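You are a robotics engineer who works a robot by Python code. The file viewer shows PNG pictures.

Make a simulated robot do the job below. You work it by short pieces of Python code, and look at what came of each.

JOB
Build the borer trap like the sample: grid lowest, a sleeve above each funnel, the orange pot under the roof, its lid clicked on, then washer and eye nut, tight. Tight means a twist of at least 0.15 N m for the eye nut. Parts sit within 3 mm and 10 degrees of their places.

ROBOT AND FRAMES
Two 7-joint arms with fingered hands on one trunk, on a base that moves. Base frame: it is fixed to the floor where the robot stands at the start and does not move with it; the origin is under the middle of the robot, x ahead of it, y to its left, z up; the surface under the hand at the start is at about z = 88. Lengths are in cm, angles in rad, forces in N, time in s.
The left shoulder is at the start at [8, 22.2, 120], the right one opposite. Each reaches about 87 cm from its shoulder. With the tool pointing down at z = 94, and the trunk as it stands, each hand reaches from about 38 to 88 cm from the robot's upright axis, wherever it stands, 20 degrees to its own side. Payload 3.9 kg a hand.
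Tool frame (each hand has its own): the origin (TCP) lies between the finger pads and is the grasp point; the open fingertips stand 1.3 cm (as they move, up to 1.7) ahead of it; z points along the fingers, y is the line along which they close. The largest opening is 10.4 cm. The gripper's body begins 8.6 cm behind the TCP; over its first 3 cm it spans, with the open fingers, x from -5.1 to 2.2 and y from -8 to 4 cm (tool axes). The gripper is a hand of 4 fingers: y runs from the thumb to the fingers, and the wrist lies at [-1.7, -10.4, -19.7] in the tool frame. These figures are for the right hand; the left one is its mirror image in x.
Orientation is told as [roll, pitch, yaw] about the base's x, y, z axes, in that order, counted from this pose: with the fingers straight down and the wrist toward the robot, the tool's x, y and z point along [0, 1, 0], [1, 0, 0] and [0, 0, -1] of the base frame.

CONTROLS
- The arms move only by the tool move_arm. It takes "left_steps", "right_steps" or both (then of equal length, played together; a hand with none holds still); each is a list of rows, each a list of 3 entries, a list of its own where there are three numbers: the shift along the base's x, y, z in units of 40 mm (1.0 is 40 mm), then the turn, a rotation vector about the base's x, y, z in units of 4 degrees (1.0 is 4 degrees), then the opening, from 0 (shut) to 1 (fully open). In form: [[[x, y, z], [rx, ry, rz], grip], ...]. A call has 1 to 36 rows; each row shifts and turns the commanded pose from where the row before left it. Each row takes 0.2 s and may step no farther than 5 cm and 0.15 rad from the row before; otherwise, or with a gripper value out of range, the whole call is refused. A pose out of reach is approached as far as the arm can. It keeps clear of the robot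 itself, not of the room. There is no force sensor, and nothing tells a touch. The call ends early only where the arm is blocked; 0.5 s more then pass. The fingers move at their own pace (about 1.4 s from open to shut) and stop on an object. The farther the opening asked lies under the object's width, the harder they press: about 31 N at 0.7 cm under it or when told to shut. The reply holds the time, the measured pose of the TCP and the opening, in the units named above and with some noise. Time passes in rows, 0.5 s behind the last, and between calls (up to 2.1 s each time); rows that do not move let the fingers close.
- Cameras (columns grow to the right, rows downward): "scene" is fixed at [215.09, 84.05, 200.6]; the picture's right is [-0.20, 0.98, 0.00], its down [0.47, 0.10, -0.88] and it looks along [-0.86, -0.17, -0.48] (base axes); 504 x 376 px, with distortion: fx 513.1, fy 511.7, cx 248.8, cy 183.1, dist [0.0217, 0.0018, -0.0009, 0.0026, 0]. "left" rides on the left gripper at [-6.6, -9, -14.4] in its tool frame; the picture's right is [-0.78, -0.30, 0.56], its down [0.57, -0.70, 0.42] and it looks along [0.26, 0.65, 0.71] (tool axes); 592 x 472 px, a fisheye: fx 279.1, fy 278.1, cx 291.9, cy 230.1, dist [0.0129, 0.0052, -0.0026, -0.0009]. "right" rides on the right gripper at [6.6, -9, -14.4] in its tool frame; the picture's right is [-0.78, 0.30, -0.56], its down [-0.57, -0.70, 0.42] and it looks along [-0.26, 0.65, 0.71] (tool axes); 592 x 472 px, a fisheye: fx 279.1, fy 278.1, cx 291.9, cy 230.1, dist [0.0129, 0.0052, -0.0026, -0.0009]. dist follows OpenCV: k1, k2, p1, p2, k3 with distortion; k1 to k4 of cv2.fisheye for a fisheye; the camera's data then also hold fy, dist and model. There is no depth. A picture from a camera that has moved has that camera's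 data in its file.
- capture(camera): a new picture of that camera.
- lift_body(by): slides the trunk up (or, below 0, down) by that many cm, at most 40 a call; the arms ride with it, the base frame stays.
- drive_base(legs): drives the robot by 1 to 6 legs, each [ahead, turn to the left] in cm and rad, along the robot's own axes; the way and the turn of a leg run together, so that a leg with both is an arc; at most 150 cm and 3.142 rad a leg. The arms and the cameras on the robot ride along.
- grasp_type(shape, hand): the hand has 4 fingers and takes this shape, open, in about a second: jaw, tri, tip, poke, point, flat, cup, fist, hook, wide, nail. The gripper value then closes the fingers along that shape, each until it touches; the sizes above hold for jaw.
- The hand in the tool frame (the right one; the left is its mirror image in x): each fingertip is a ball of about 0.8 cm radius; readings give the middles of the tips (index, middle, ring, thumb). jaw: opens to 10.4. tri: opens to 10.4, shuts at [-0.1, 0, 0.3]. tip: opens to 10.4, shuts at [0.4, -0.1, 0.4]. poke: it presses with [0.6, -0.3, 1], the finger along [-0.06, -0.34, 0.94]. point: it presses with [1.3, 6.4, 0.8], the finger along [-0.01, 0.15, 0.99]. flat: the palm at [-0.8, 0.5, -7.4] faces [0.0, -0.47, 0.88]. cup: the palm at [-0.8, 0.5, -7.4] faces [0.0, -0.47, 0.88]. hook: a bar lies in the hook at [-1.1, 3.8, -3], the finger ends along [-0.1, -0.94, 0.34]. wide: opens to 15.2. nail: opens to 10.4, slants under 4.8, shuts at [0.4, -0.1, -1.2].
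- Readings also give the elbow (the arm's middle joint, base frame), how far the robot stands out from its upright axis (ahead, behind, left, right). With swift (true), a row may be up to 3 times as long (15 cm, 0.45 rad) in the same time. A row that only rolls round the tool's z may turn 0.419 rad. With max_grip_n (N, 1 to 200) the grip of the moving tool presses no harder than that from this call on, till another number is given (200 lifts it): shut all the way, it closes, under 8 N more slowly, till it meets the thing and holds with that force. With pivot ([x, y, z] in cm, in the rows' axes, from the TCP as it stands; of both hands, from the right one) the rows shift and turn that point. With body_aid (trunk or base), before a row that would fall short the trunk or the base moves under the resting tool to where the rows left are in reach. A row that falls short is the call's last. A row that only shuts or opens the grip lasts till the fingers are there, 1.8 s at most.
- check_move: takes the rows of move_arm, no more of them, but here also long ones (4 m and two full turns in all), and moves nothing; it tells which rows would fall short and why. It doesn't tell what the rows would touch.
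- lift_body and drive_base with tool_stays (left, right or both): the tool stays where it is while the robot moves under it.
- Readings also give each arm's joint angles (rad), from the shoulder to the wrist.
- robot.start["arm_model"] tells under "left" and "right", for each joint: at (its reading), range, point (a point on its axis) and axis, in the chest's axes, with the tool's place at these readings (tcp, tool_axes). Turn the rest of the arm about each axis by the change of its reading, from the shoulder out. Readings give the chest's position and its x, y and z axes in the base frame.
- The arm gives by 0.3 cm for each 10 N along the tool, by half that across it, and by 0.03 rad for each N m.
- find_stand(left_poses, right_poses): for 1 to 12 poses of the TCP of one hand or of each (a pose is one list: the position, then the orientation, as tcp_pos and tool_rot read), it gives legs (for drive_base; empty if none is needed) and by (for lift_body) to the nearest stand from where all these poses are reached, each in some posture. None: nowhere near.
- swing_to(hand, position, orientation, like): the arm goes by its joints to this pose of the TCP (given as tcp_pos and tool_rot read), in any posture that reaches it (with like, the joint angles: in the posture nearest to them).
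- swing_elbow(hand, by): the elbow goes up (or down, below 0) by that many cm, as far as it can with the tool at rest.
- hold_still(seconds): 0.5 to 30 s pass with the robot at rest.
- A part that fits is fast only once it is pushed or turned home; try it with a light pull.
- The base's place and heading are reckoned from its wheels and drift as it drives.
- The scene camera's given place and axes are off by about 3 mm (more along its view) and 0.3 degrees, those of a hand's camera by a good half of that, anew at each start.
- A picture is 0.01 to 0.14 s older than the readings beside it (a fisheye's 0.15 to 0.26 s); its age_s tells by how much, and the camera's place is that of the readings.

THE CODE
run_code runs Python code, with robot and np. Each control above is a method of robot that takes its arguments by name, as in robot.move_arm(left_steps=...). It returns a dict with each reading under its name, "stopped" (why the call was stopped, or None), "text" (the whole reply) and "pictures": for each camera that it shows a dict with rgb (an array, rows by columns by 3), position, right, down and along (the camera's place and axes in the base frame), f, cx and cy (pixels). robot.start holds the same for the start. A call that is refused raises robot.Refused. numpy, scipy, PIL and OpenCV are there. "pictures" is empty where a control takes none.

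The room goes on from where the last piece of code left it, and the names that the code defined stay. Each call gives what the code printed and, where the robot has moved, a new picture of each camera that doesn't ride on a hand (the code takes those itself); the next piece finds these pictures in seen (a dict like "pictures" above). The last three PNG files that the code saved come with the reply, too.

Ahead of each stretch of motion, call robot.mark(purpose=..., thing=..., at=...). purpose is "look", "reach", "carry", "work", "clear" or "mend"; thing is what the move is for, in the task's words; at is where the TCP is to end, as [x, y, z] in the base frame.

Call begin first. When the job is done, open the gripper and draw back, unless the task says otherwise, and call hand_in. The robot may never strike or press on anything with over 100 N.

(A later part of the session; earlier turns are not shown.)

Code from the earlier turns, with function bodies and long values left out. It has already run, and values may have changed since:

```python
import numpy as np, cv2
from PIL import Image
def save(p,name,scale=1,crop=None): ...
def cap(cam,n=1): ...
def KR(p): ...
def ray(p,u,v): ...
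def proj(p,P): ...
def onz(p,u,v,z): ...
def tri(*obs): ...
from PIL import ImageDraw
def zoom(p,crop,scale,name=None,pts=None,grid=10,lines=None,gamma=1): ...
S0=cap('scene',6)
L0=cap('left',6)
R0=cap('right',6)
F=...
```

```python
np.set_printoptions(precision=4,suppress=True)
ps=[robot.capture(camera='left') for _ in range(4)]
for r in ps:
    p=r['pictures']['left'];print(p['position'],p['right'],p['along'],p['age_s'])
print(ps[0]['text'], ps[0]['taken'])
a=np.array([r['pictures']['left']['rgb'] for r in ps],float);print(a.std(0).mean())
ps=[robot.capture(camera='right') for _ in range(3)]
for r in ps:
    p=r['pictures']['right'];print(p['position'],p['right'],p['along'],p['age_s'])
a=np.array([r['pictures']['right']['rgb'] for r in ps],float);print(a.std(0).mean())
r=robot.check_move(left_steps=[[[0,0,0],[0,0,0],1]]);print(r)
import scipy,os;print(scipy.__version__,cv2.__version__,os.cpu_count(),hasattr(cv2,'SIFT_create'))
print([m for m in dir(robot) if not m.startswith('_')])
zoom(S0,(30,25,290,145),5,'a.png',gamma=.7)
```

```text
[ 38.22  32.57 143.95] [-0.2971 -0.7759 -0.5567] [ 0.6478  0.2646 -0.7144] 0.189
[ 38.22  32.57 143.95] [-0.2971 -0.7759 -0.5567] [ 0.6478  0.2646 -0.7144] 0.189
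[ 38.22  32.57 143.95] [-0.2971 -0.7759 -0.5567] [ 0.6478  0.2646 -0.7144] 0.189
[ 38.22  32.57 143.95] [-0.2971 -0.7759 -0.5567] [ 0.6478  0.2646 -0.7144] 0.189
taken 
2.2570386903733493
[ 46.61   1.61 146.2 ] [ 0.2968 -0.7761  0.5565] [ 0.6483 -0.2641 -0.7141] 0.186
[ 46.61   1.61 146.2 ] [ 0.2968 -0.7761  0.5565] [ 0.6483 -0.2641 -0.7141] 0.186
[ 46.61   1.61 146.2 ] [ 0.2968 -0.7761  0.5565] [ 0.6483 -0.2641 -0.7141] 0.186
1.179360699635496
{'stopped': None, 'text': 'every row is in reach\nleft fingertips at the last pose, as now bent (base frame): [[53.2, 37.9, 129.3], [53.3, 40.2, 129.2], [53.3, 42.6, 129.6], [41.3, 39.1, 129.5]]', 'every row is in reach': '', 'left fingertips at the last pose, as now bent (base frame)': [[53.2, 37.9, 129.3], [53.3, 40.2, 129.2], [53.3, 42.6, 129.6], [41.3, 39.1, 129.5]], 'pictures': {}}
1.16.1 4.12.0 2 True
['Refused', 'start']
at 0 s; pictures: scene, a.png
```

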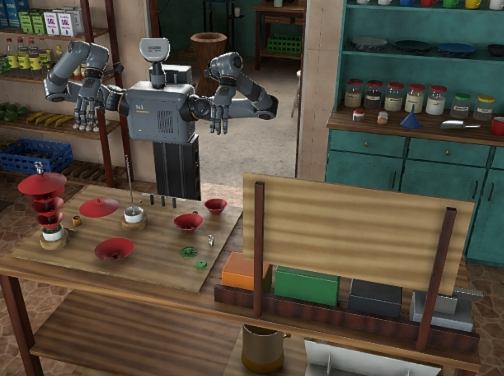

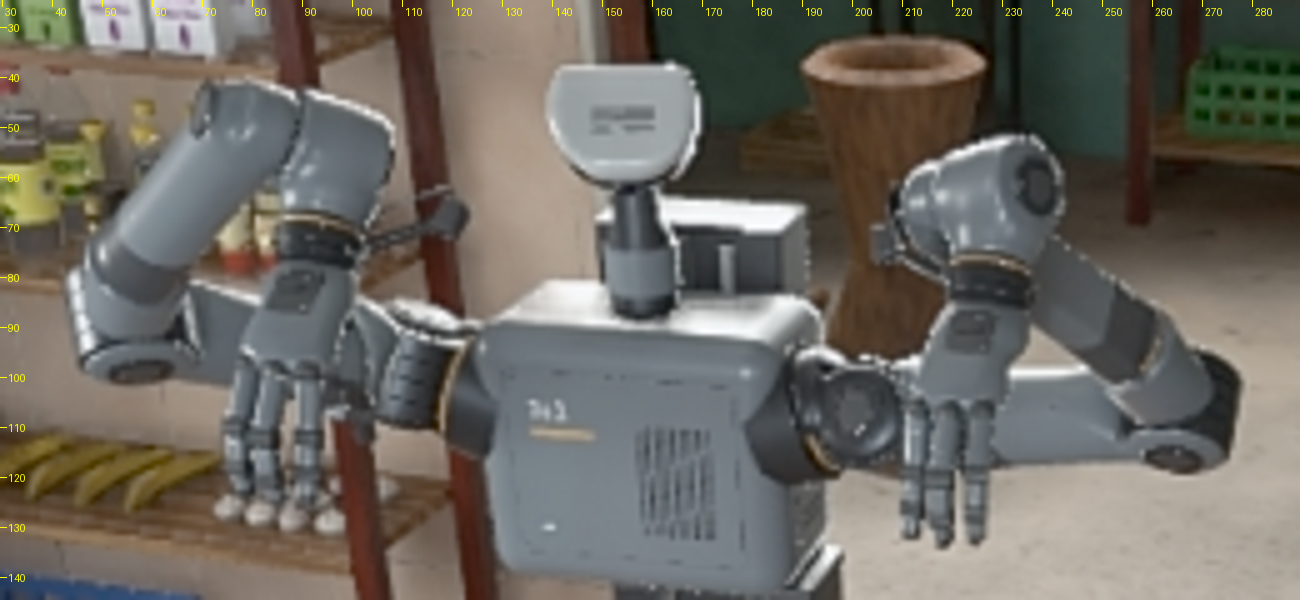

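```python
from scipy.optimize import least_squares
from scipy.ndimage import map_coordinates, gaussian_filter1d, gaussian_filter
from scipy.spatial.transform import Rotation as Rot
np.set_printoptions(precision=2,suppress=True)
def unit(v): v=np.asarray(v,float);return v/np.linalg.norm(v)
def basis(a):
    a=unit(a);e=np.array([1.,0,0]) if abs(a[0])<.9 else np.array([0,1.,0]);e1=unit(e-a*(e@a));return e1,np.cross(a,e1)
def circ(c,r,a=(0,0,1),n=48,t=None):
    e1,e2=basis(a)
    if t is None: t=np.linspace(0,2*np.pi,n+1)
    return np.asarray(c,float)+r*(np.cos(t)[:,None]*e1+np.sin(t)[:,None]*e2)
def samp(img,q):
    return np.stack([map_coordinates(img[...,k].astype(float),[q[...,1],q[...,0]],order=1,mode='nearest') for k in range(img.shape[2])],-1)
def snap(p,curve,w=3,feat=None):
    q=proj(p,curve);T=np.gradient(q,axis=0);T/=np.linalg.norm(T,axis=1)[:,None]+1e-9;N=np.stack([T[:,1],-T[:,0]],1)
    s=np.arange(-w-1.5,w+1.51,.25)
    img=p['rgb'].astype(float) if feat is None else feat(p['rgb'].astype(float))[...,None]
    pr=sum(samp(img,q[:,None]+s[None,:,None]*N[:,None]+dt*T[:,None]) for dt in(-.7,0,.7))/3
    g=np.linalg.norm(gaussian_filter1d(pr,2,axis=1,order=1),axis=2)*4
    g2=g.copy();g2[:,abs(s)>w]=0
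    i=g2.argmax(1);k=np.arange(len(q));a,b,c=g[k,i-1],g[k,i],g[k,i+1]
    ok=(b>=a)&(b>=c)&(q[:,0]>3)&(q[:,0]<img.shape[1]-4)&(q[:,1]>3)&(q[:,1]<img.shape[0]-4)
    off=s[i]+.25*np.clip((a-c)/(2*(a-2*b+c)-1e-9),-1,1)
    return q+off[:,None]*N,N,b*ok
def fit(model,x0,ws=(4,2,1.5),feat=None,gmin=5,prior=None,verbose=True):
    # model(x) -> list of (picture, curve)
    x=np.array(x0,float)
    for w in ws:
        obs=[snap(m[0],m[1],w,m[2] if len(m)>2 else feat) for m in model(x)]
        def res(x):
            o=[(((proj(m[0],m[1])-e)*N).sum(1))[g>gmin] for m,(e,N,g) in zip(model(x),obs)]
            if prior is not None:o.append(np.atleast_1d(prior(x)))
            return np.concatenate(o)
        r=least_squares(res,x,loss='soft_l1',f_scale=.3);x=r.x
    if verbose: print('   n',len(r.fun),'med res',round(float(np.median(abs(r.fun))),2))
    return x
red=lambda a:255*(a[...,0]-a[...,1])/(a[...,0]+a[...,1]+10)
grn=lambda a:255*(a[...,1]-a[...,0])/(a[...,0]+a[...,1]+10)*2
G={}
G['med']=fit(lambda x:[(p,circ(x[:3],x[3])) for p in(L0,R0)],[57.6,28.4,93.8,6.3],(6,3,2),red);print('med',G['med'])
G['large']=fit(lambda x:[(p,circ(x[:3],x[3])) for p in(L0,R0,S0)],[79.6,8.2,93.8,7.4],(6,3,2),red);print('large',G['large'])
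c=onz(L0,440.1,348.9,90.7);print(c)
G['small']=fit(lambda x:[(L0,circ(x[:3],x[3])),(S0,circ(x[:3],x[3],t=np.linspace(1.7,4.6,20)))],[c[0],c[1],93.8,5.2],(6,3,2),red);print('small',G['small'])
c,_=tri((R0,195.5,384),(S0,97.8,199));print(c,_)
G['roof']=fit(lambda x:[(p,circ(x[:3],x[3])) for p in(R0,S0)],[c[0],c[1],89,8.5],(6,3,2),red);print('roof',G['roof'])
G['grid']=fit(lambda x:[(p,circ(x[:3],x[3])) for p in(L0,R0,S0)],[72.1,32.9,89,3.4],(3,2),grn);print('grid',G['grid'])
ls=[circ(v[:3],v[3]) for v in G.values()]
zoom(L0,(330,100,592,390),4,'a.png',lines=ls);zoom(R0,(0,130,260,430),4,'b.png',lines=ls);zoom(S0,(60,180,240,280),7,'c.png',lines=ls)
```

```text
n 98 med res 0.58
med [57.48 28.63 93.06  5.78]
   n 147 med res 0.41
large [79.72  8.18 93.07  6.79]
[42.74 35.38 90.7 ]
   n 68 med res 0.22
small [42.76 35.57 92.57  4.8 ]
[ 50.06 -12.43  93.71] [0.13, 0.13]
   n 89 med res 0.27
roof [ 49.99 -12.43  90.     7.78]
   n 146 med res 0.39
grid [72.07 32.97 89.63  3.38]
at 0 s; pictures: a.png, b.png, c.png
```

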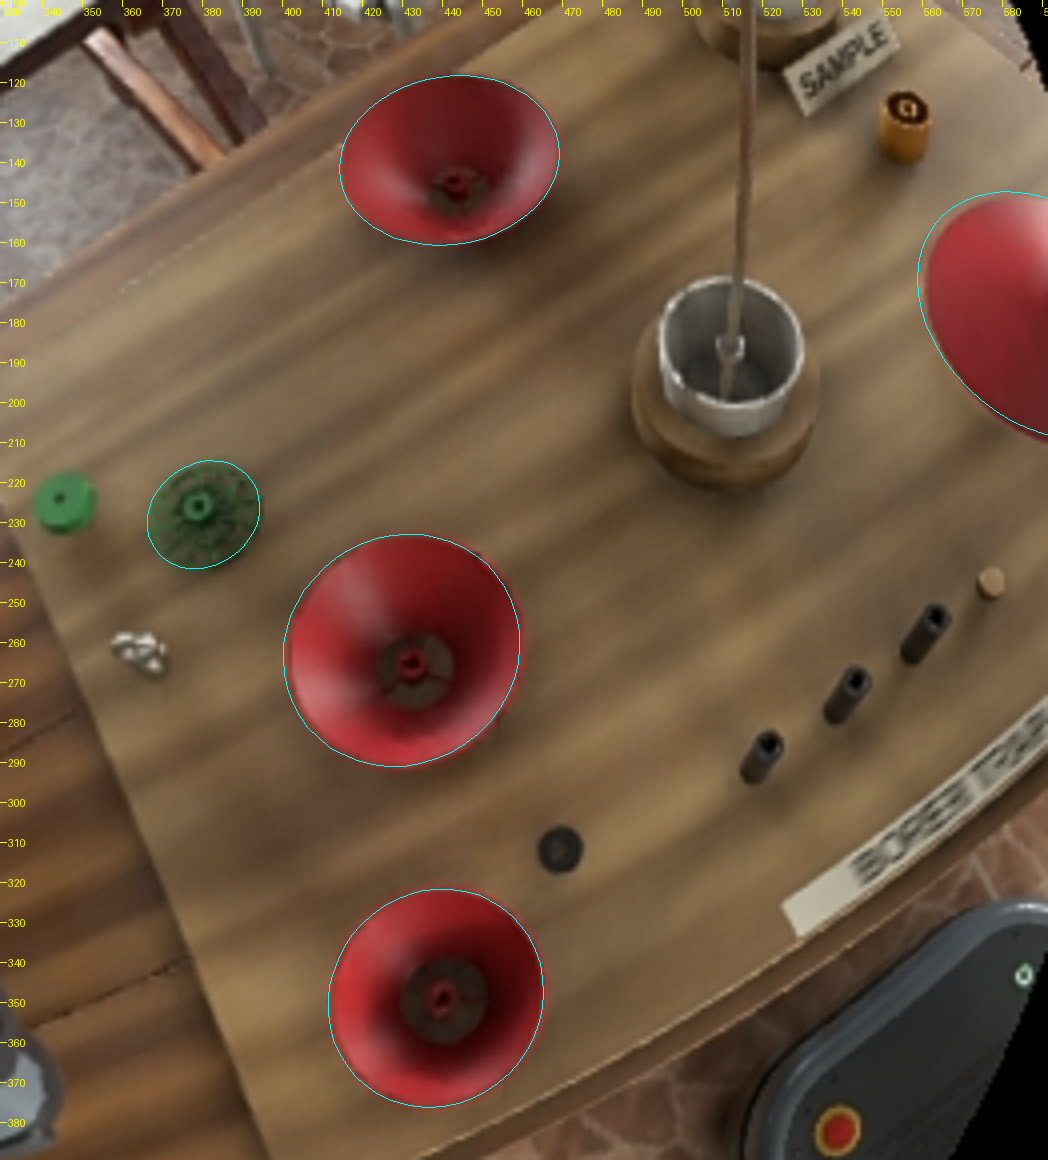

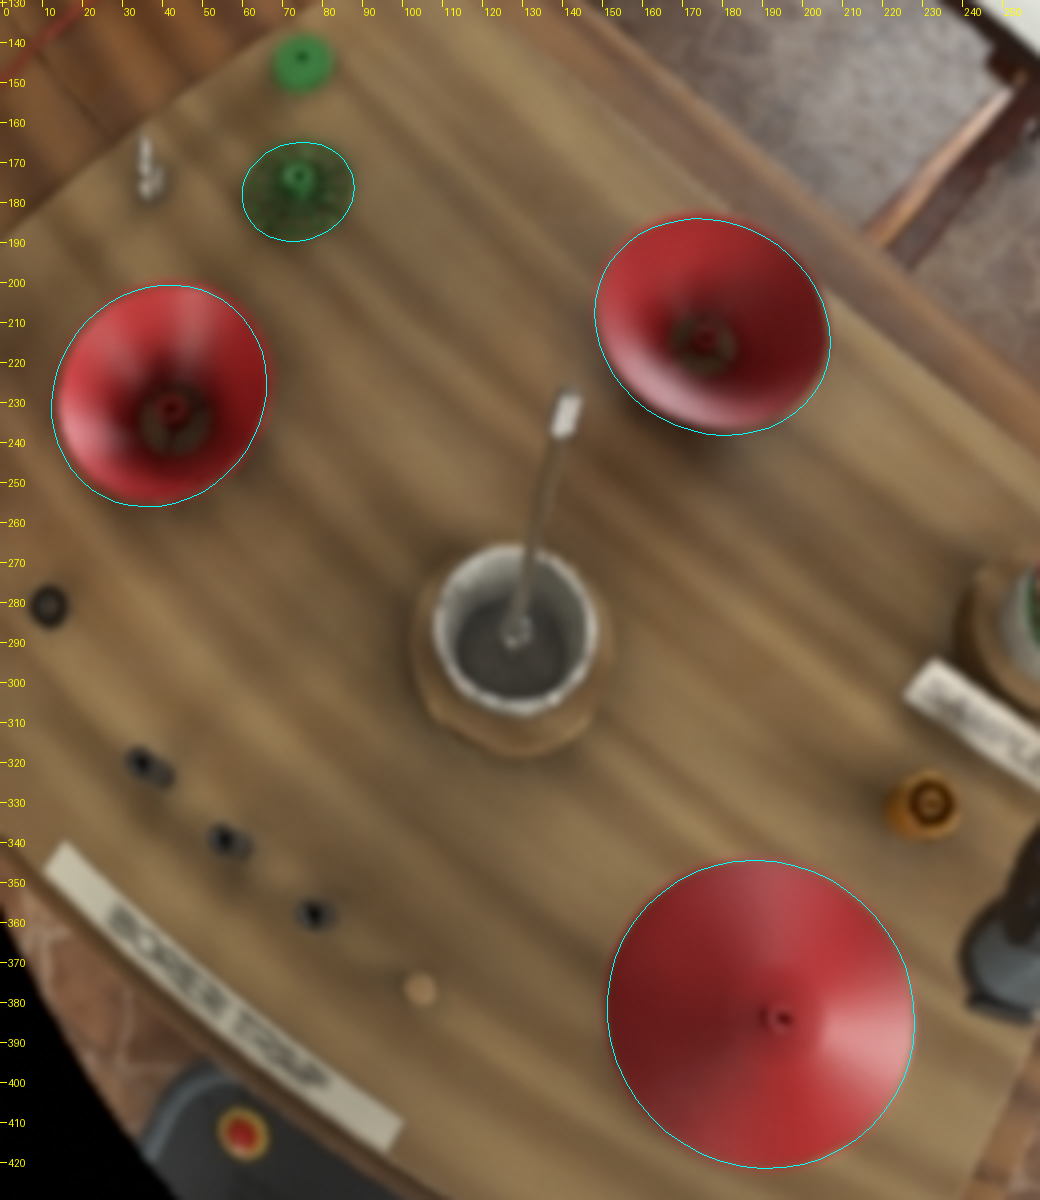

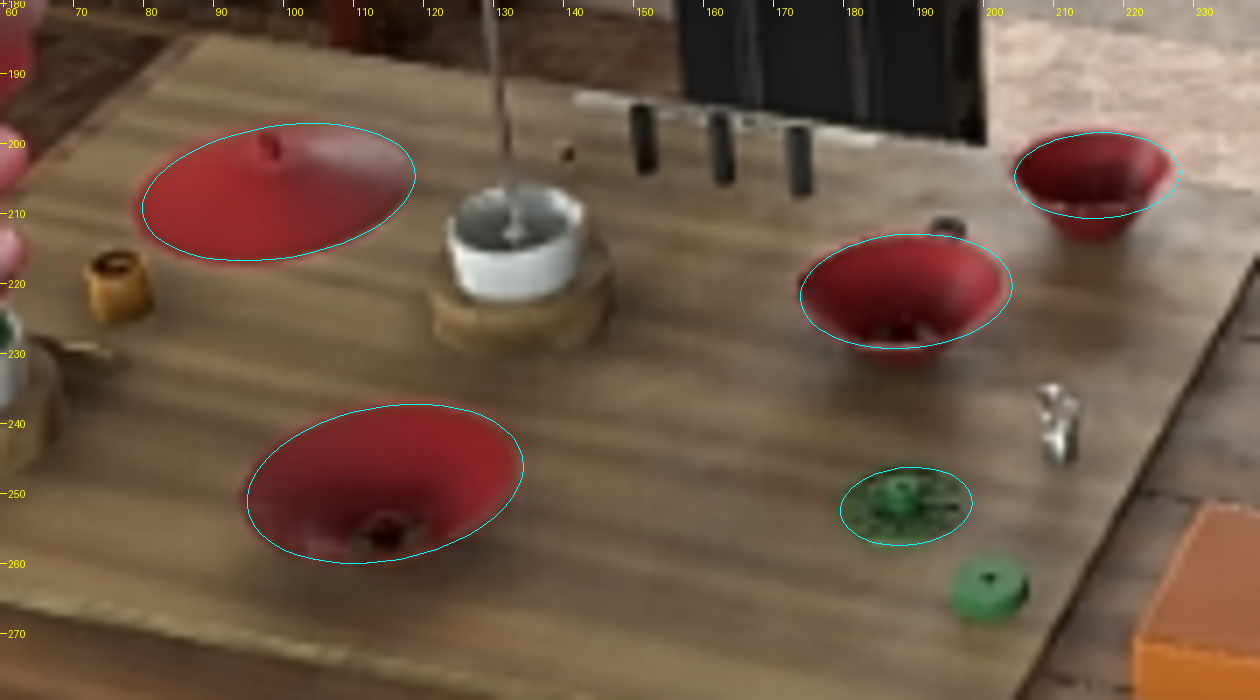

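```python
RT0=np.array([[0,1,0],[1,0,0],[0,0,-1.]]).T
def RPY(r,p,y,deg=True): return Rot.from_euler('xyz',[r,p,y],degrees=deg).as_matrix()@RT0
def toRPY(R,deg=True): return Rot.from_matrix(R@RT0.T).as_euler('xyz',degrees=deg)
AM=robot.start['arm_model']
def fk(h,q,chest=np.array([0.12,-0.02,119.71])):
    m=AM[h];R=np.eye(3);t=np.zeros(3);pts=[]
    for i in range(7):
        a=unit(m['axis'][i]);p=np.array(m['point'][i]);pts.append(R@p+t+chest)
        Ri=Rot.from_rotvec(a*(q[i]-m['at'][i])).as_matrix()
        t=t+R@(p-Ri@p);R=R@Ri
    return R@np.array(m['tcp'])+t+chest,R@np.array(m['tool_axes']).T,np.array(pts)
def ik(h,P,R,q0,chest=np.array([0.12,-0.02,119.71]),wm=.3):
    rg=np.array(AM[h]['range']);q0=np.clip(q0,rg[:,0]+1e-3,rg[:,1]-1e-3)
    def res(q):
        p,r,_=fk(h,q,chest)
        marg=np.minimum(q-rg[:,0],rg[:,1]-q)
        return np.r_[(p-P),30*Rot.from_matrix(r@R.T).as_rotvec(),.05*(q-q0),wm*np.maximum(0,.5-marg)]
    r=least_squares(res,q0,bounds=(rg[:,0],rg[:,1]))
    return r.x,np.linalg.norm(r.fun[:6]),np.minimum(r.x-rg[:,0],rg[:,1]-r.x).min()
ST={'last':robot.start}
CMD={h:[np.array(robot.start[h+'_tcp_pos'],float),RPY(0,0,0),1.0] for h in('left','right')}
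def meas(h,r=None):
    r=r or ST['last'];return np.array(r[h+'_tcp_pos'],float),RPY(*r[h+'_tool_rot'],deg=False)
def report(r,hs=('left','right')):
    ST['last']=r
    if r['stopped']:print('STOPPED',r['stopped'])
    for h in hs:
        P,R=meas(h,r)
        print(h,'t',r['clock'],'pos',P,'rpy',toRPY(R),'w',r[h+'_gripper_width'],'err',P-CMD[h][0],np.degrees(Rot.from_matrix(R@CMD[h][1].T).as_rotvec()),'q',np.array(r[h+'_joint angles']))
robot.mark(purpose='reach',thing='grid',at=[72.1,32.9,90.6])
r=robot.grasp_type(shape='tip',hand='left');print(r['text']);ST['last']=r
L1=cap('left',2);R1=cap('right',2)
print(L1['position'],R1['position'])
save(L1,'l.png',2);zoom(cap('scene',3),(170,40,290,160),7,'a.png',gamma=.7)
```

```text
clock: 0.9
left_tcp_pos: [47.29, 39.14, 129.64]
left_tool_rot: [0.001, -0.001, 0.0]
left_gripper_width: 9.81
left_shape: tip
left_fingertips: [[-1.22, 5.85, 0.27], [1.14, -0.32, -4.03], [2.99, -0.77, -4.91], [0.03, -6.07, 0.05]]
left_joint angles: [0.503, 1.641, 0.325, 1.963, 1.646, -1.717, 0.545]
left_elbow: [13.07, 50.46, 124.79]
right_tcp_pos: [55.42, -5.13, 131.84]
right_tool_rot: [0.0, 0.0, 0.0]
right_gripper_width: 10.34
right_shape: jaw
right_fingertips: [[1.18, 5.83, 0.28], [-1.02, 6.03, 0.41], [-3.51, 5.93, 0.07], [0.02, -6.03, 0.08]]
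right_joint angles: [1.782, 0.897, -0.812, 1.403, -1.848, 1.815, -2.328]
right_elbow: [33.08, -33.01, 133.21]
trunk travel left (down, up): [-65.0, 29.0]
robot x, y, heading: [0.36, -0.01, -0.003]
stands out: [63.2, 23.5, 57.0, 41.1]
chest position: [0.11, -0.02, 119.71]
chest axes: [[1.0, 0.0, -0.0001], [0.0, 1.0, -0.0001], [0.0001, 0.0001, 1.0]]
[ 38.21  32.56 143.95] [ 46.6    1.62 146.2 ]
at 1 s; pictures: scene, l.png, a.png
```

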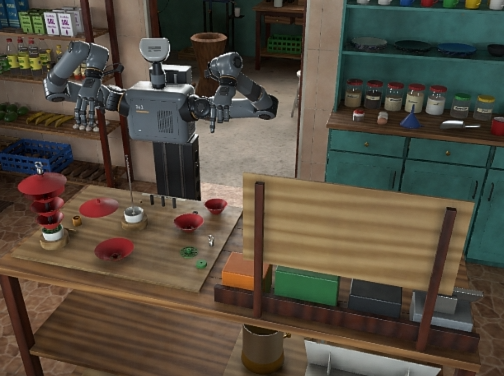

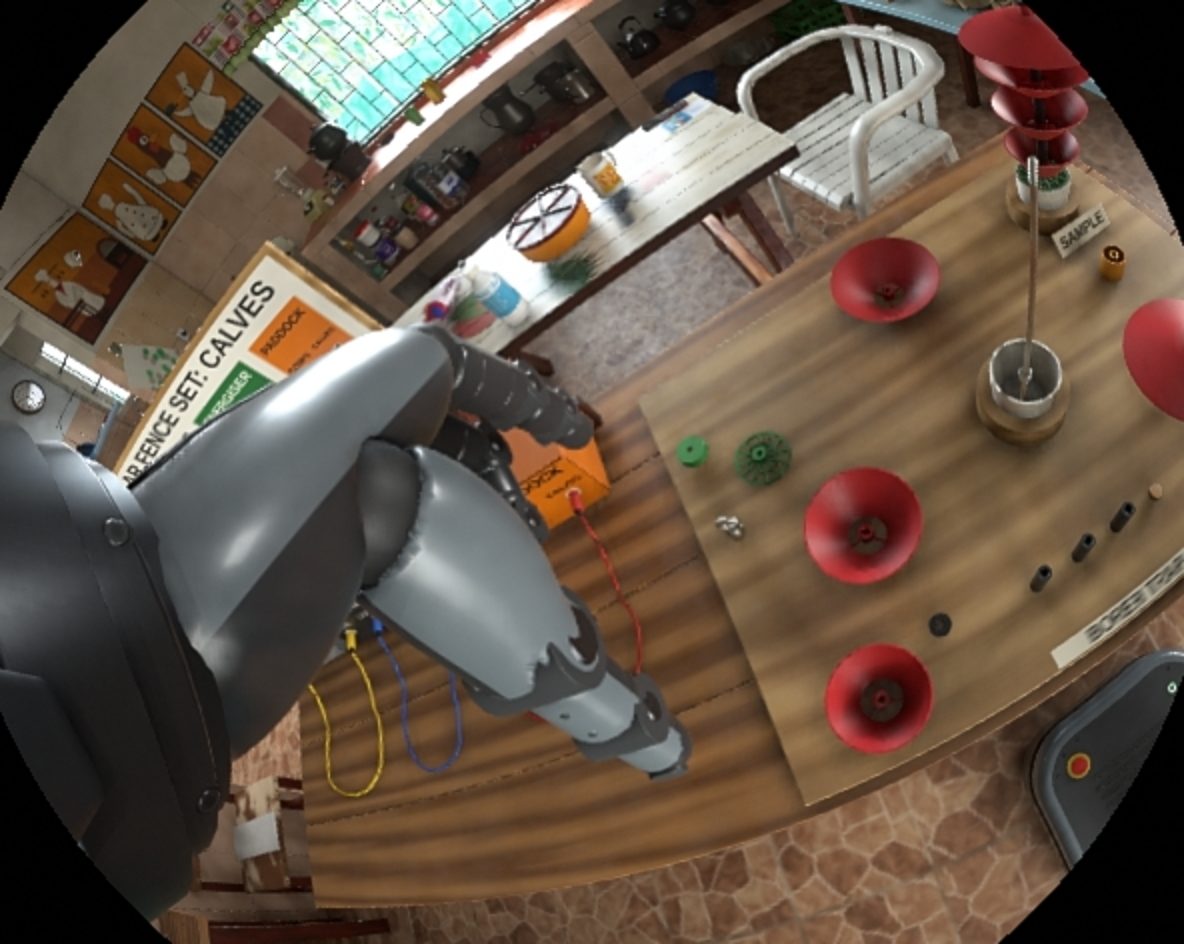

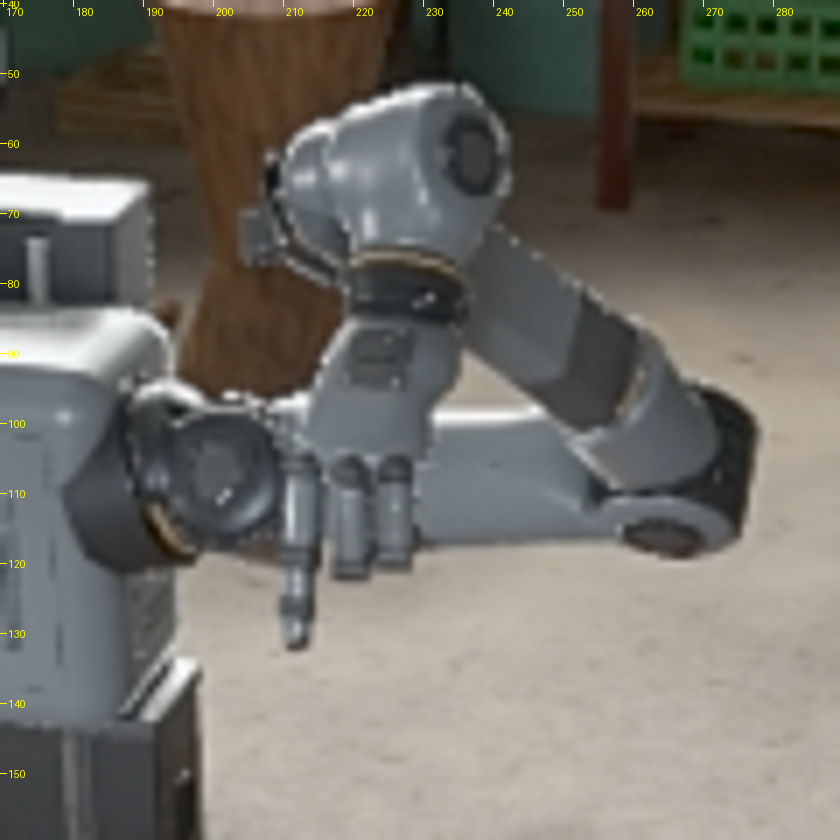

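```python
from scipy.spatial.transform import Slerp
SG={'left':-1,'right':1}
def path(h,wps,vmax=3.6,wmax=.12,blend=.35):
    # wps: list of (P,R,grip); returns dense samples with a time-like length
    W=[tuple(CMD[h])]+[(np.array(w[0],float),w[1],w[2]) for w in wps]
    L=[max(np.linalg.norm(b[0]-a[0])/vmax,Rot.from_matrix(b[1]@a[1].T).magnitude()/wmax,1e-3) for a,b in zip(W[:-1],W[1:])]
    T=np.r_[0,np.cumsum(L)];sl=Slerp(T,Rot.from_matrix([w[1] for w in W]));PP=np.array([w[0] for w in W]);gg=np.array([w[2] for w in W])
    def lin(t): return np.array([np.interp(t,T,PP[:,k]) for k in range(3)])
    def f(t):
        P=lin(t)
        for i in range(1,len(T)-1):
            b=min(blend*L[i-1],blend*L[i],1.5)
            if abs(t-T[i])<b:
                s=(t-T[i]+b)/(2*b);P=(1-s)**2*lin(T[i]-b)+2*s*(1-s)*PP[i]+s*s*lin(T[i]+b)
        return P,sl(min(max(t,0),T[-1])).as_matrix(),float(np.interp(t,T,gg))
    return f,T[-1]
def prof(n,ramp=2.):
    t=np.arange(n)+.5;v=np.minimum(1,np.minimum(t,n-t)/ramp);return np.cumsum(v)/v.sum(),v.sum()
def plan(vmax=3.6,wmax=.12,nmin=1,blend=.35,**hw):
    fs={h:path(h,w,vmax,wmax,blend) for h,w in hw.items()}
    T=max(t for f,t in fs.values());n=nmin
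    while prof(n)[1]<T:n+=1
    s=prof(n)[0]
    return {h:[f(x*t) for x in s] for h,(f,t) in fs.items()}
def rows(h,seq):
    P,R,g=CMD[h];o=[]
    for p,r,g in seq:
        o.append([list(map(float,(p-P)/4)),list(map(float,np.degrees(Rot.from_matrix(r@R.T).as_rotvec())/4)),float(np.clip(g,0,1))]);P,R=p,r
    return o
def check(pl):
    r=robot.check_move(**{h+'_steps':rows(h,s)[:36] for h,s in pl.items()});print('rows',len(next(iter(pl.values()))),r['text']);return r
def run(pl,quiet=False,**kw):
    n=len(next(iter(pl.values())))
    for a in range(0,n,36):
        r=robot.move_arm(**{h+'_steps':rows(h,s[a:a+36]) for h,s in pl.items()},**kw)
        for h,s in pl.items(): CMD[h]=list(s[a:a+36][-1])
        ST['last']=r
        if r['stopped']:print(r['text']);break
    if not quiet: report(r,list(pl))
    return r
def pinchR(h,yaw,tilt,a=None,b=None,lean=0):
    s=SG[h]
    a=np.array([.8*s,1.65,.45]) if a is None else np.array(a,float);b=np.array([0,-1.65,.3]) if b is None else np.array(b,float)
    u=unit(a-b);t=np.radians(tilt);n=np.array([s*np.sin(t),0,-np.cos(t)]);n=unit(n-(n@u)*u)
    A=np.stack([u,np.cross(n,u),n],1);R=Rot.from_euler('z',yaw,degrees=True).as_matrix()@A.T
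    return R,(a+b)/2
# nominal camera mounts from the start readings
def mount(h,p,r):
    P,R=meas(h,r);K,Rc=KR(p);return R.T@(p['position']-P),Rc@R
MNT={'left':mount('left',L0,robot.start),'right':mount('right',R0,robot.start)}
def fakecam(h,P,R):
    p=dict(L0 if h=='left' else R0);t,M=MNT[h];Rc=M@R.T
    p.update(position=P+R@t,right=Rc[0],down=Rc[1],along=Rc[2]);return p
ROD=np.array([58.65,6.62,119.7])
qL=np.array(robot.start['left_joint angles']);qR=np.array(robot.start['right_joint angles'])
for yaw in(0,-20,-40):
    R,m=pinchR('left',yaw,25)
    for c in([72.07,32.95,90.5],[58.65,6.6,122],[58.65,6.6,96.5]):
        q,e,mg=ik('left',np.array(c)-R@m,R,qL);print(yaw,toRPY(R),c,q,round(e,2),round(mg,2),fk('left',q)[2][3])
for rpy,P in(((15,-25,10),[58,-10,114]),((10,-25,20),[56,-10,114]),((0,-25,30),[55,-10,114])):
    R=RPY(*rpy);p=fakecam('right',np.array(P),R);q,e,mg=ik('right',np.array(P),R,qR)
    print(rpy,p['position'],proj(p,[ROD,ROD+[0,0,8],ROD-[0,0,24],[42.9,7.8,94]]).round(0).tolist(),q,round(e,2),round(mg,2))
```

```text
0 [-24.21   3.32  13.46] [72.07, 32.95, 90.5] [ 0.62  0.81 -0.37  1.32  0.98 -1.01  0.63] 0.0 0.99 [ 25.49  40.54 105.53]
0 [-24.21   3.32  13.46] [58.65, 6.6, 122] [ 1.29  1.05 -0.7   2.04  1.23 -1.55  1.56] 0.0 0.45 [ 31.27  40.55 122.72]
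0 [-24.21   3.32  13.46] [58.65, 6.6, 96.5] [ 0.52  0.63 -0.61  2.07  0.46 -1.42  1.35] 0.0 0.45 [ 24.12  36.47 100.34]
-20 [-24.21   3.32  -6.54] [72.07, 32.95, 90.5] [ 0.78  0.77 -0.34  1.04  1.27 -1.13  0.05] 0.0 0.88 [ 29.03  38.6  107.91]
-20 [-24.21   3.32  -6.54] [58.65, 6.6, 122] [ 1.18  0.95 -0.51  1.93  1.33 -1.52  1.13] 0.0 0.48 [ 32.03  39.57 119.32]
-20 [-24.21   3.32  -6.54] [58.65, 6.6, 96.5] [ 0.57  0.73 -0.57  2.01  0.8  -1.26  0.98] 0.0 0.51 [ 24.8   38.67 102.77]
-40 [-24.21   3.32 -26.54] [72.07, 32.95, 90.5] [ 1.17  0.66 -0.52  0.36  1.58 -1.28 -0.6 ] 0.64 0.33 [ 35.41  32.73 115.41]
-40 [-24.21   3.32 -26.54] [58.65, 6.6, 122] [ 1.2   0.89 -0.46  1.76  1.53 -1.52  0.71] 0.0 0.48 [ 33.    38.21 119.12]
-40 [-24.21   3.32 -26.54] [58.65, 6.6, 96.5] [ 0.65  0.74 -0.53  1.87  1.13 -1.24  0.54] 0.0 0.64 [ 26.57  38.47 104.41]
(15, -25, 10) [ 43.14  -9.78 124.42] [[136.0, 105.0], [173.0, 6.0], [106.0, 313.0], [2.0, 389.0]] [ 1.04  1.41 -0.73  2.06 -2.03  0.81 -2.18] 0.0 0.46
(10, -25, 20) [ 40.99 -11.05 124.15] [[184.0, 99.0], [227.0, 15.0], [124.0, 287.0], [11.0, 339.0]] [ 1.01  1.47 -0.71  2.07 -1.88  0.73 -2.42] 0.0 0.44
(0, -25, 30) [ 39.45 -11.19 123.29] [[226.0, 91.0], [282.0, 21.0], [127.0, 260.0], [6.0, 286.0]] [ 1.26  1.56 -0.98  2.11 -1.82  0.65 -2.55] 0.0 0.41
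at 1 s; pictures: none, as the robot has not moved
```

```python
RgL,m=pinchR('left',-20,25)
Pg=np.array([72.07,32.95,90.5])-RgL@m
OBS_R=(np.array([58,-10,114.]),RPY(15,-25,10))
pl=plan(left=[(Pg+[0,0,6],RgL,.36)],right=[(*OBS_R,.36)])
r=check(pl)
if 'every row' in r['text']:
    robot.mark(purpose='reach',thing='grid (left); right hand waits by the rod for the sleeves',at=list(Pg))
    r=robot.grasp_type(shape='tip',hand='right')
    r=run(pl);print(r['left_fingertips'],r['right_fingertips'],r['chest position'])
    L2=cap('left',4);R2=cap('right',4);rd2=r
    save(L2,'l.png',2);save(R2,'r.png',2)
```

```text
rows 14 every row is in reach
left fingertips at the last pose, as now bent (base frame): [[77.7, 31.5, 96.5], [72.3, 36.1, 99.9], [72.0, 38.2, 99.9], [66.1, 34.1, 96.9]]
right fingertips at the last pose, as now bent (base frame): [[63.0, -7.9, 116.6], [63.8, -10.0, 116.0], [64.2, -12.3, 115.7], [52.6, -10.9, 111.4]]
left t 5.1 pos [72.03 33.29 96.42] rpy [-24.41   3.55  -6.7 ] w 3.8 err [-0.11 -0.17 -0.26] [-0.17  0.26 -0.15] q [ 0.85  0.88 -0.43  1.12  1.38 -1.16  0.14]
right t 5.1 pos [ 57.87 -10.07 114.08] rpy [ 14.84 -24.98  10.08] w 3.81 err [-0.13 -0.07  0.08] [-0.15 -0.01  0.02] q [ 0.98  1.38 -0.66  2.05 -2.04  0.84 -2.21]
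[[-0.92, 2.2, 0.41], [1.08, -0.26, -4.6], [3.01, -0.78, -5.33], [-0.05, -2.81, 0.26]] [[0.91, 2.18, 0.38], [-1.03, -0.23, -4.67], [-3.03, -0.69, -5.42], [0.03, -2.84, 0.4]] [0.11, 0.0, 119.71]
at 5 s; pictures: scene, l.png, r.png
```

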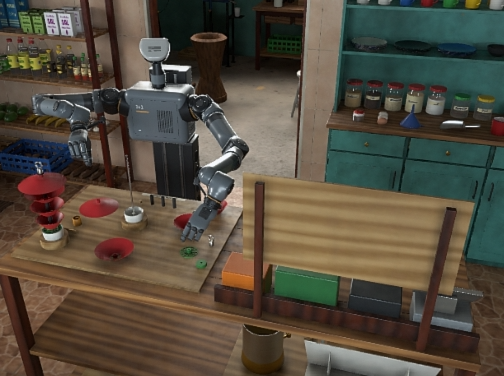

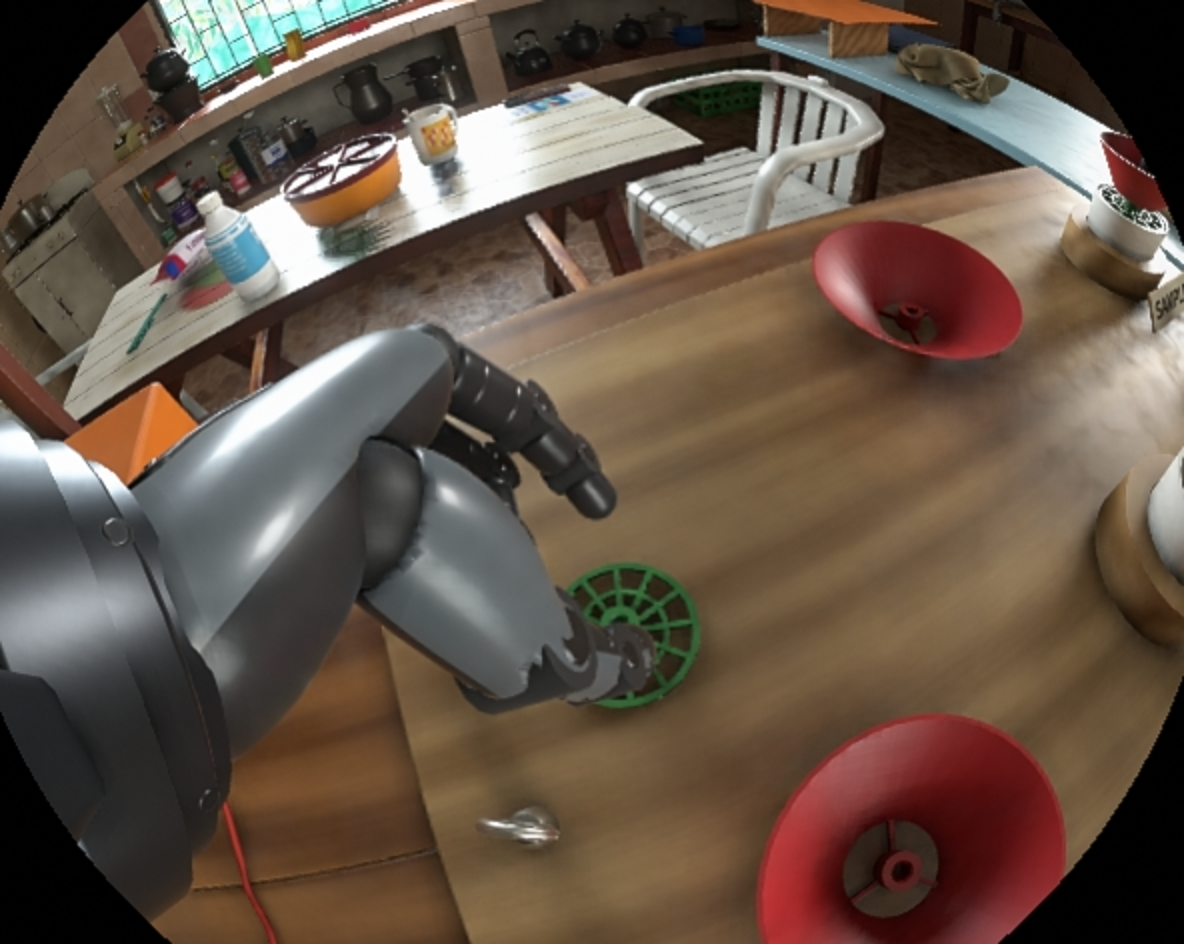

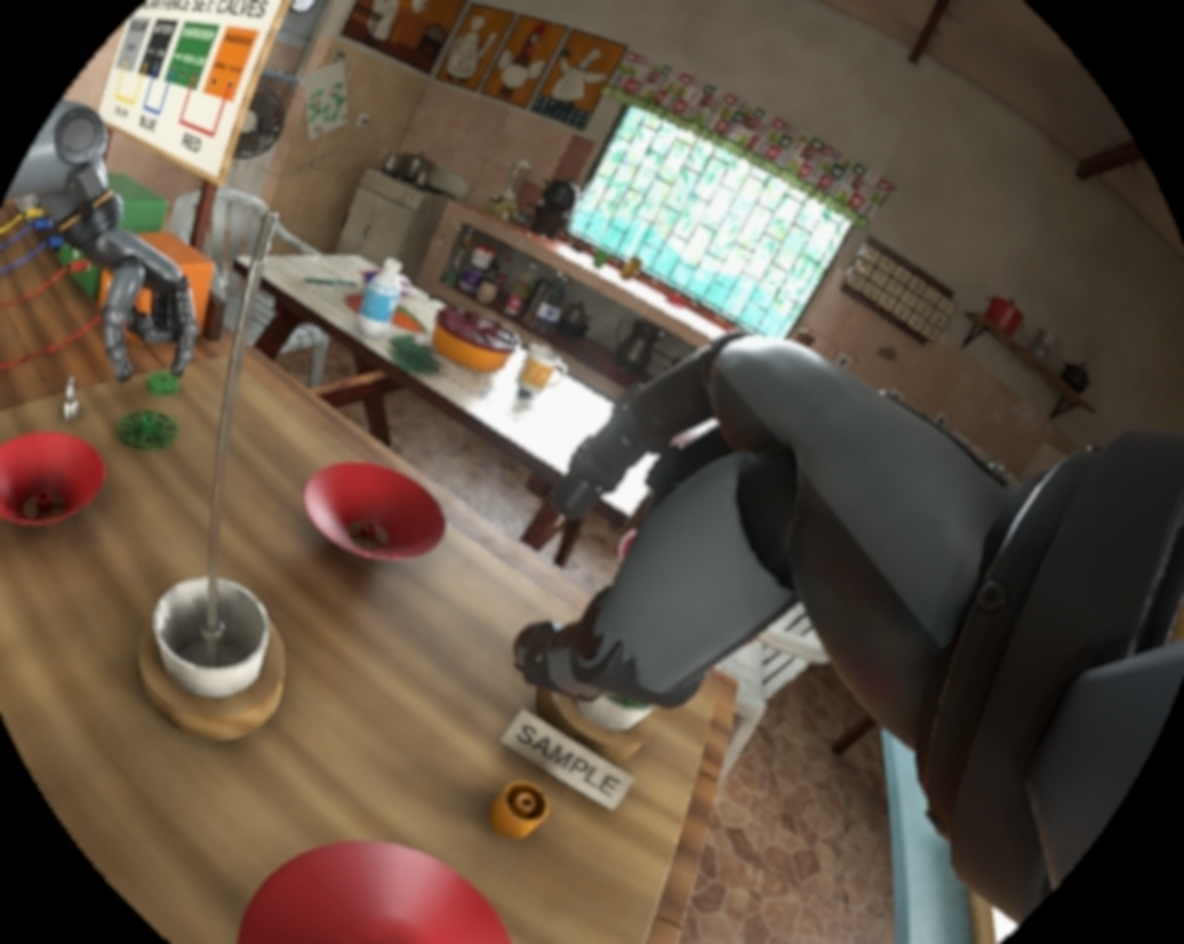

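```python
for p,n in((L0,'left'),(L1,'left'),(L2,'left'),(R0,'right'),(R1,'right'),(R2,'right'),(S0,'scene')):p['cam']=n
def raysv(p,uv):
    uv=np.asarray(uv,float)
    if p['model']=='fisheye':
        x=(uv[:,0]-p['cx'])/p['f'];y=(uv[:,1]-p['cy'])/p['fy'];td=np.hypot(x,y);t=td.copy();k=p['dist']
        for _ in range(10): t=td/(1+k[0]*t**2+k[1]*t**4+k[2]*t**6+k[3]*t**8)
        s=np.sin(t)/np.maximum(td,1e-9);return np.stack([s*x,s*y,np.cos(t)],1)
    K,R=KR(p);q=cv2.undistortPoints(uv[:,None],K,np.array(p['dist']))[:,0];d=np.c_[q,np.ones(len(q))];return d/np.linalg.norm(d,axis=1)[:,None]
HM=np.zeros((472,592),np.uint8)
cv2.fillPoly(HM,[np.array([(0,195),(50,205),(130,175),(220,152),(300,205),(325,260),(355,360),(350,400),(230,385),(130,400),(100,472),(0,472)])],1)
yy,xx=np.mgrid[:472,:592];CIRC=(np.hypot(xx-292,yy-230)<305)
MASK={'left':((HM==0)&CIRC).astype(np.uint8),'right':((HM[:,::-1]==0)&CIRC).astype(np.uint8)}
def warp_to(pa,pb,z=None,dist=250.):
    # picture pb drawn from pa's view, for the plane z (or a far sphere)
    uv=np.stack([xx.ravel(),yy.ravel()],1);d=raysv(pa,uv)@KR(pa)[1];o=pa['position']
    if z is None: X=o+d*dist;ok=np.ones(len(d),bool)
    else:
        s=(z-o[2])/np.minimum(d[:,2],-1e-3);X=o+d*s[:,None];ok=(X[:,0]>34)&(X[:,0]<95)&(X[:,1]>-30)&(X[:,1]<90)
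    q=proj(pb,X).astype(np.float32).reshape(472,592,2)
    im=cv2.remap(pb['rgb'],q[...,0],q[...,1],cv2.INTER_CUBIC)
    m=cv2.remap(MASK[pb['cam']],q[...,0],q[...,1],cv2.INTER_NEAREST)*ok.reshape(472,592)
    return im,q,m.astype(np.uint8)
sift=cv2.SIFT_create(contrastThreshold=.015,enable_precise_upscale=True)
def gray(a): return cv2.cvtColor(a,cv2.COLOR_RGB2GRAY)
def epi(pa,pb,ua,ub):
    da=raysv(pa,ua)@KR(pa)[1];db=raysv(pb,ub)@KR(pb)[1];b=pb['position']-pa['position']
    na=np.cross(b,da);nb=np.cross(b,db)
    return (na*db).sum(1)/np.sqrt((na**2).sum(1)+(nb**2).sum(1))*279
def match(pa,pb,zs=(None,89.2)):
    ka,da=sift.detectAndCompute(gray(pa['rgb']),MASK[pa['cam']]);A=[];B=[]
    for z in zs:
        im,q,m=warp_to(pa,pb,z);kb,db=sift.detectAndCompute(gray(im),cv2.erode(m,np.ones((7,7),np.uint8)))
        if db is None or len(kb)<2:continue
        for a,b in cv2.BFMatcher().knnMatch(da,db,k=2):
            if a.distance<.75*b.distance and ka[a.queryIdx].size<9:
                ua=np.array(ka[a.queryIdx].pt);w=np.array(kb[a.trainIdx].pt)
                if np.linalg.norm(ua-w)<(6 if z else 70):A.append(ua);B.append(samp(q,w[None])[0])
    if not A:return np.zeros((0,2)),np.zeros((0,2))
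    A=np.array(A);B=np.array(B);_,i=np.unique(A.round(1),axis=0,return_index=True);A=A[i];B=B[i]
    k=abs(epi(pa,pb,A,B))<3.5
    return A[k],B[k]
PAIRS=[]
for a,b in((L0,L2),(R0,R2),(L0,R0),(L2,R2),(L0,R2),(L2,R0)):
    A,B=match(a,b);PAIRS.append((a,b,A,B));e=epi(a,b,A,B);print(len(A),np.median(e),np.median(abs(e-np.median(e))))
zoom(L2,(370,340,540,472),7,'a.png',gamma=.7);zoom(L2,(220,220,370,440),5,'b.png',gamma=.7);zoom(R2,(40,80,180,380),4,'c.png',gamma=.8)
```

```text
38 0.057057850160710494 0.34110203197824923
62 -0.1403739760820333 0.22676168233361604
52 0.7866426282733111 0.5127174692974277
22 0.04356752488076455 0.373791183944133
48 0.03822256534247698 0.24419672346224214
5 0.8307726831036575 0.11858595879069067
at 5 s; pictures: a.png, b.png, c.png
```

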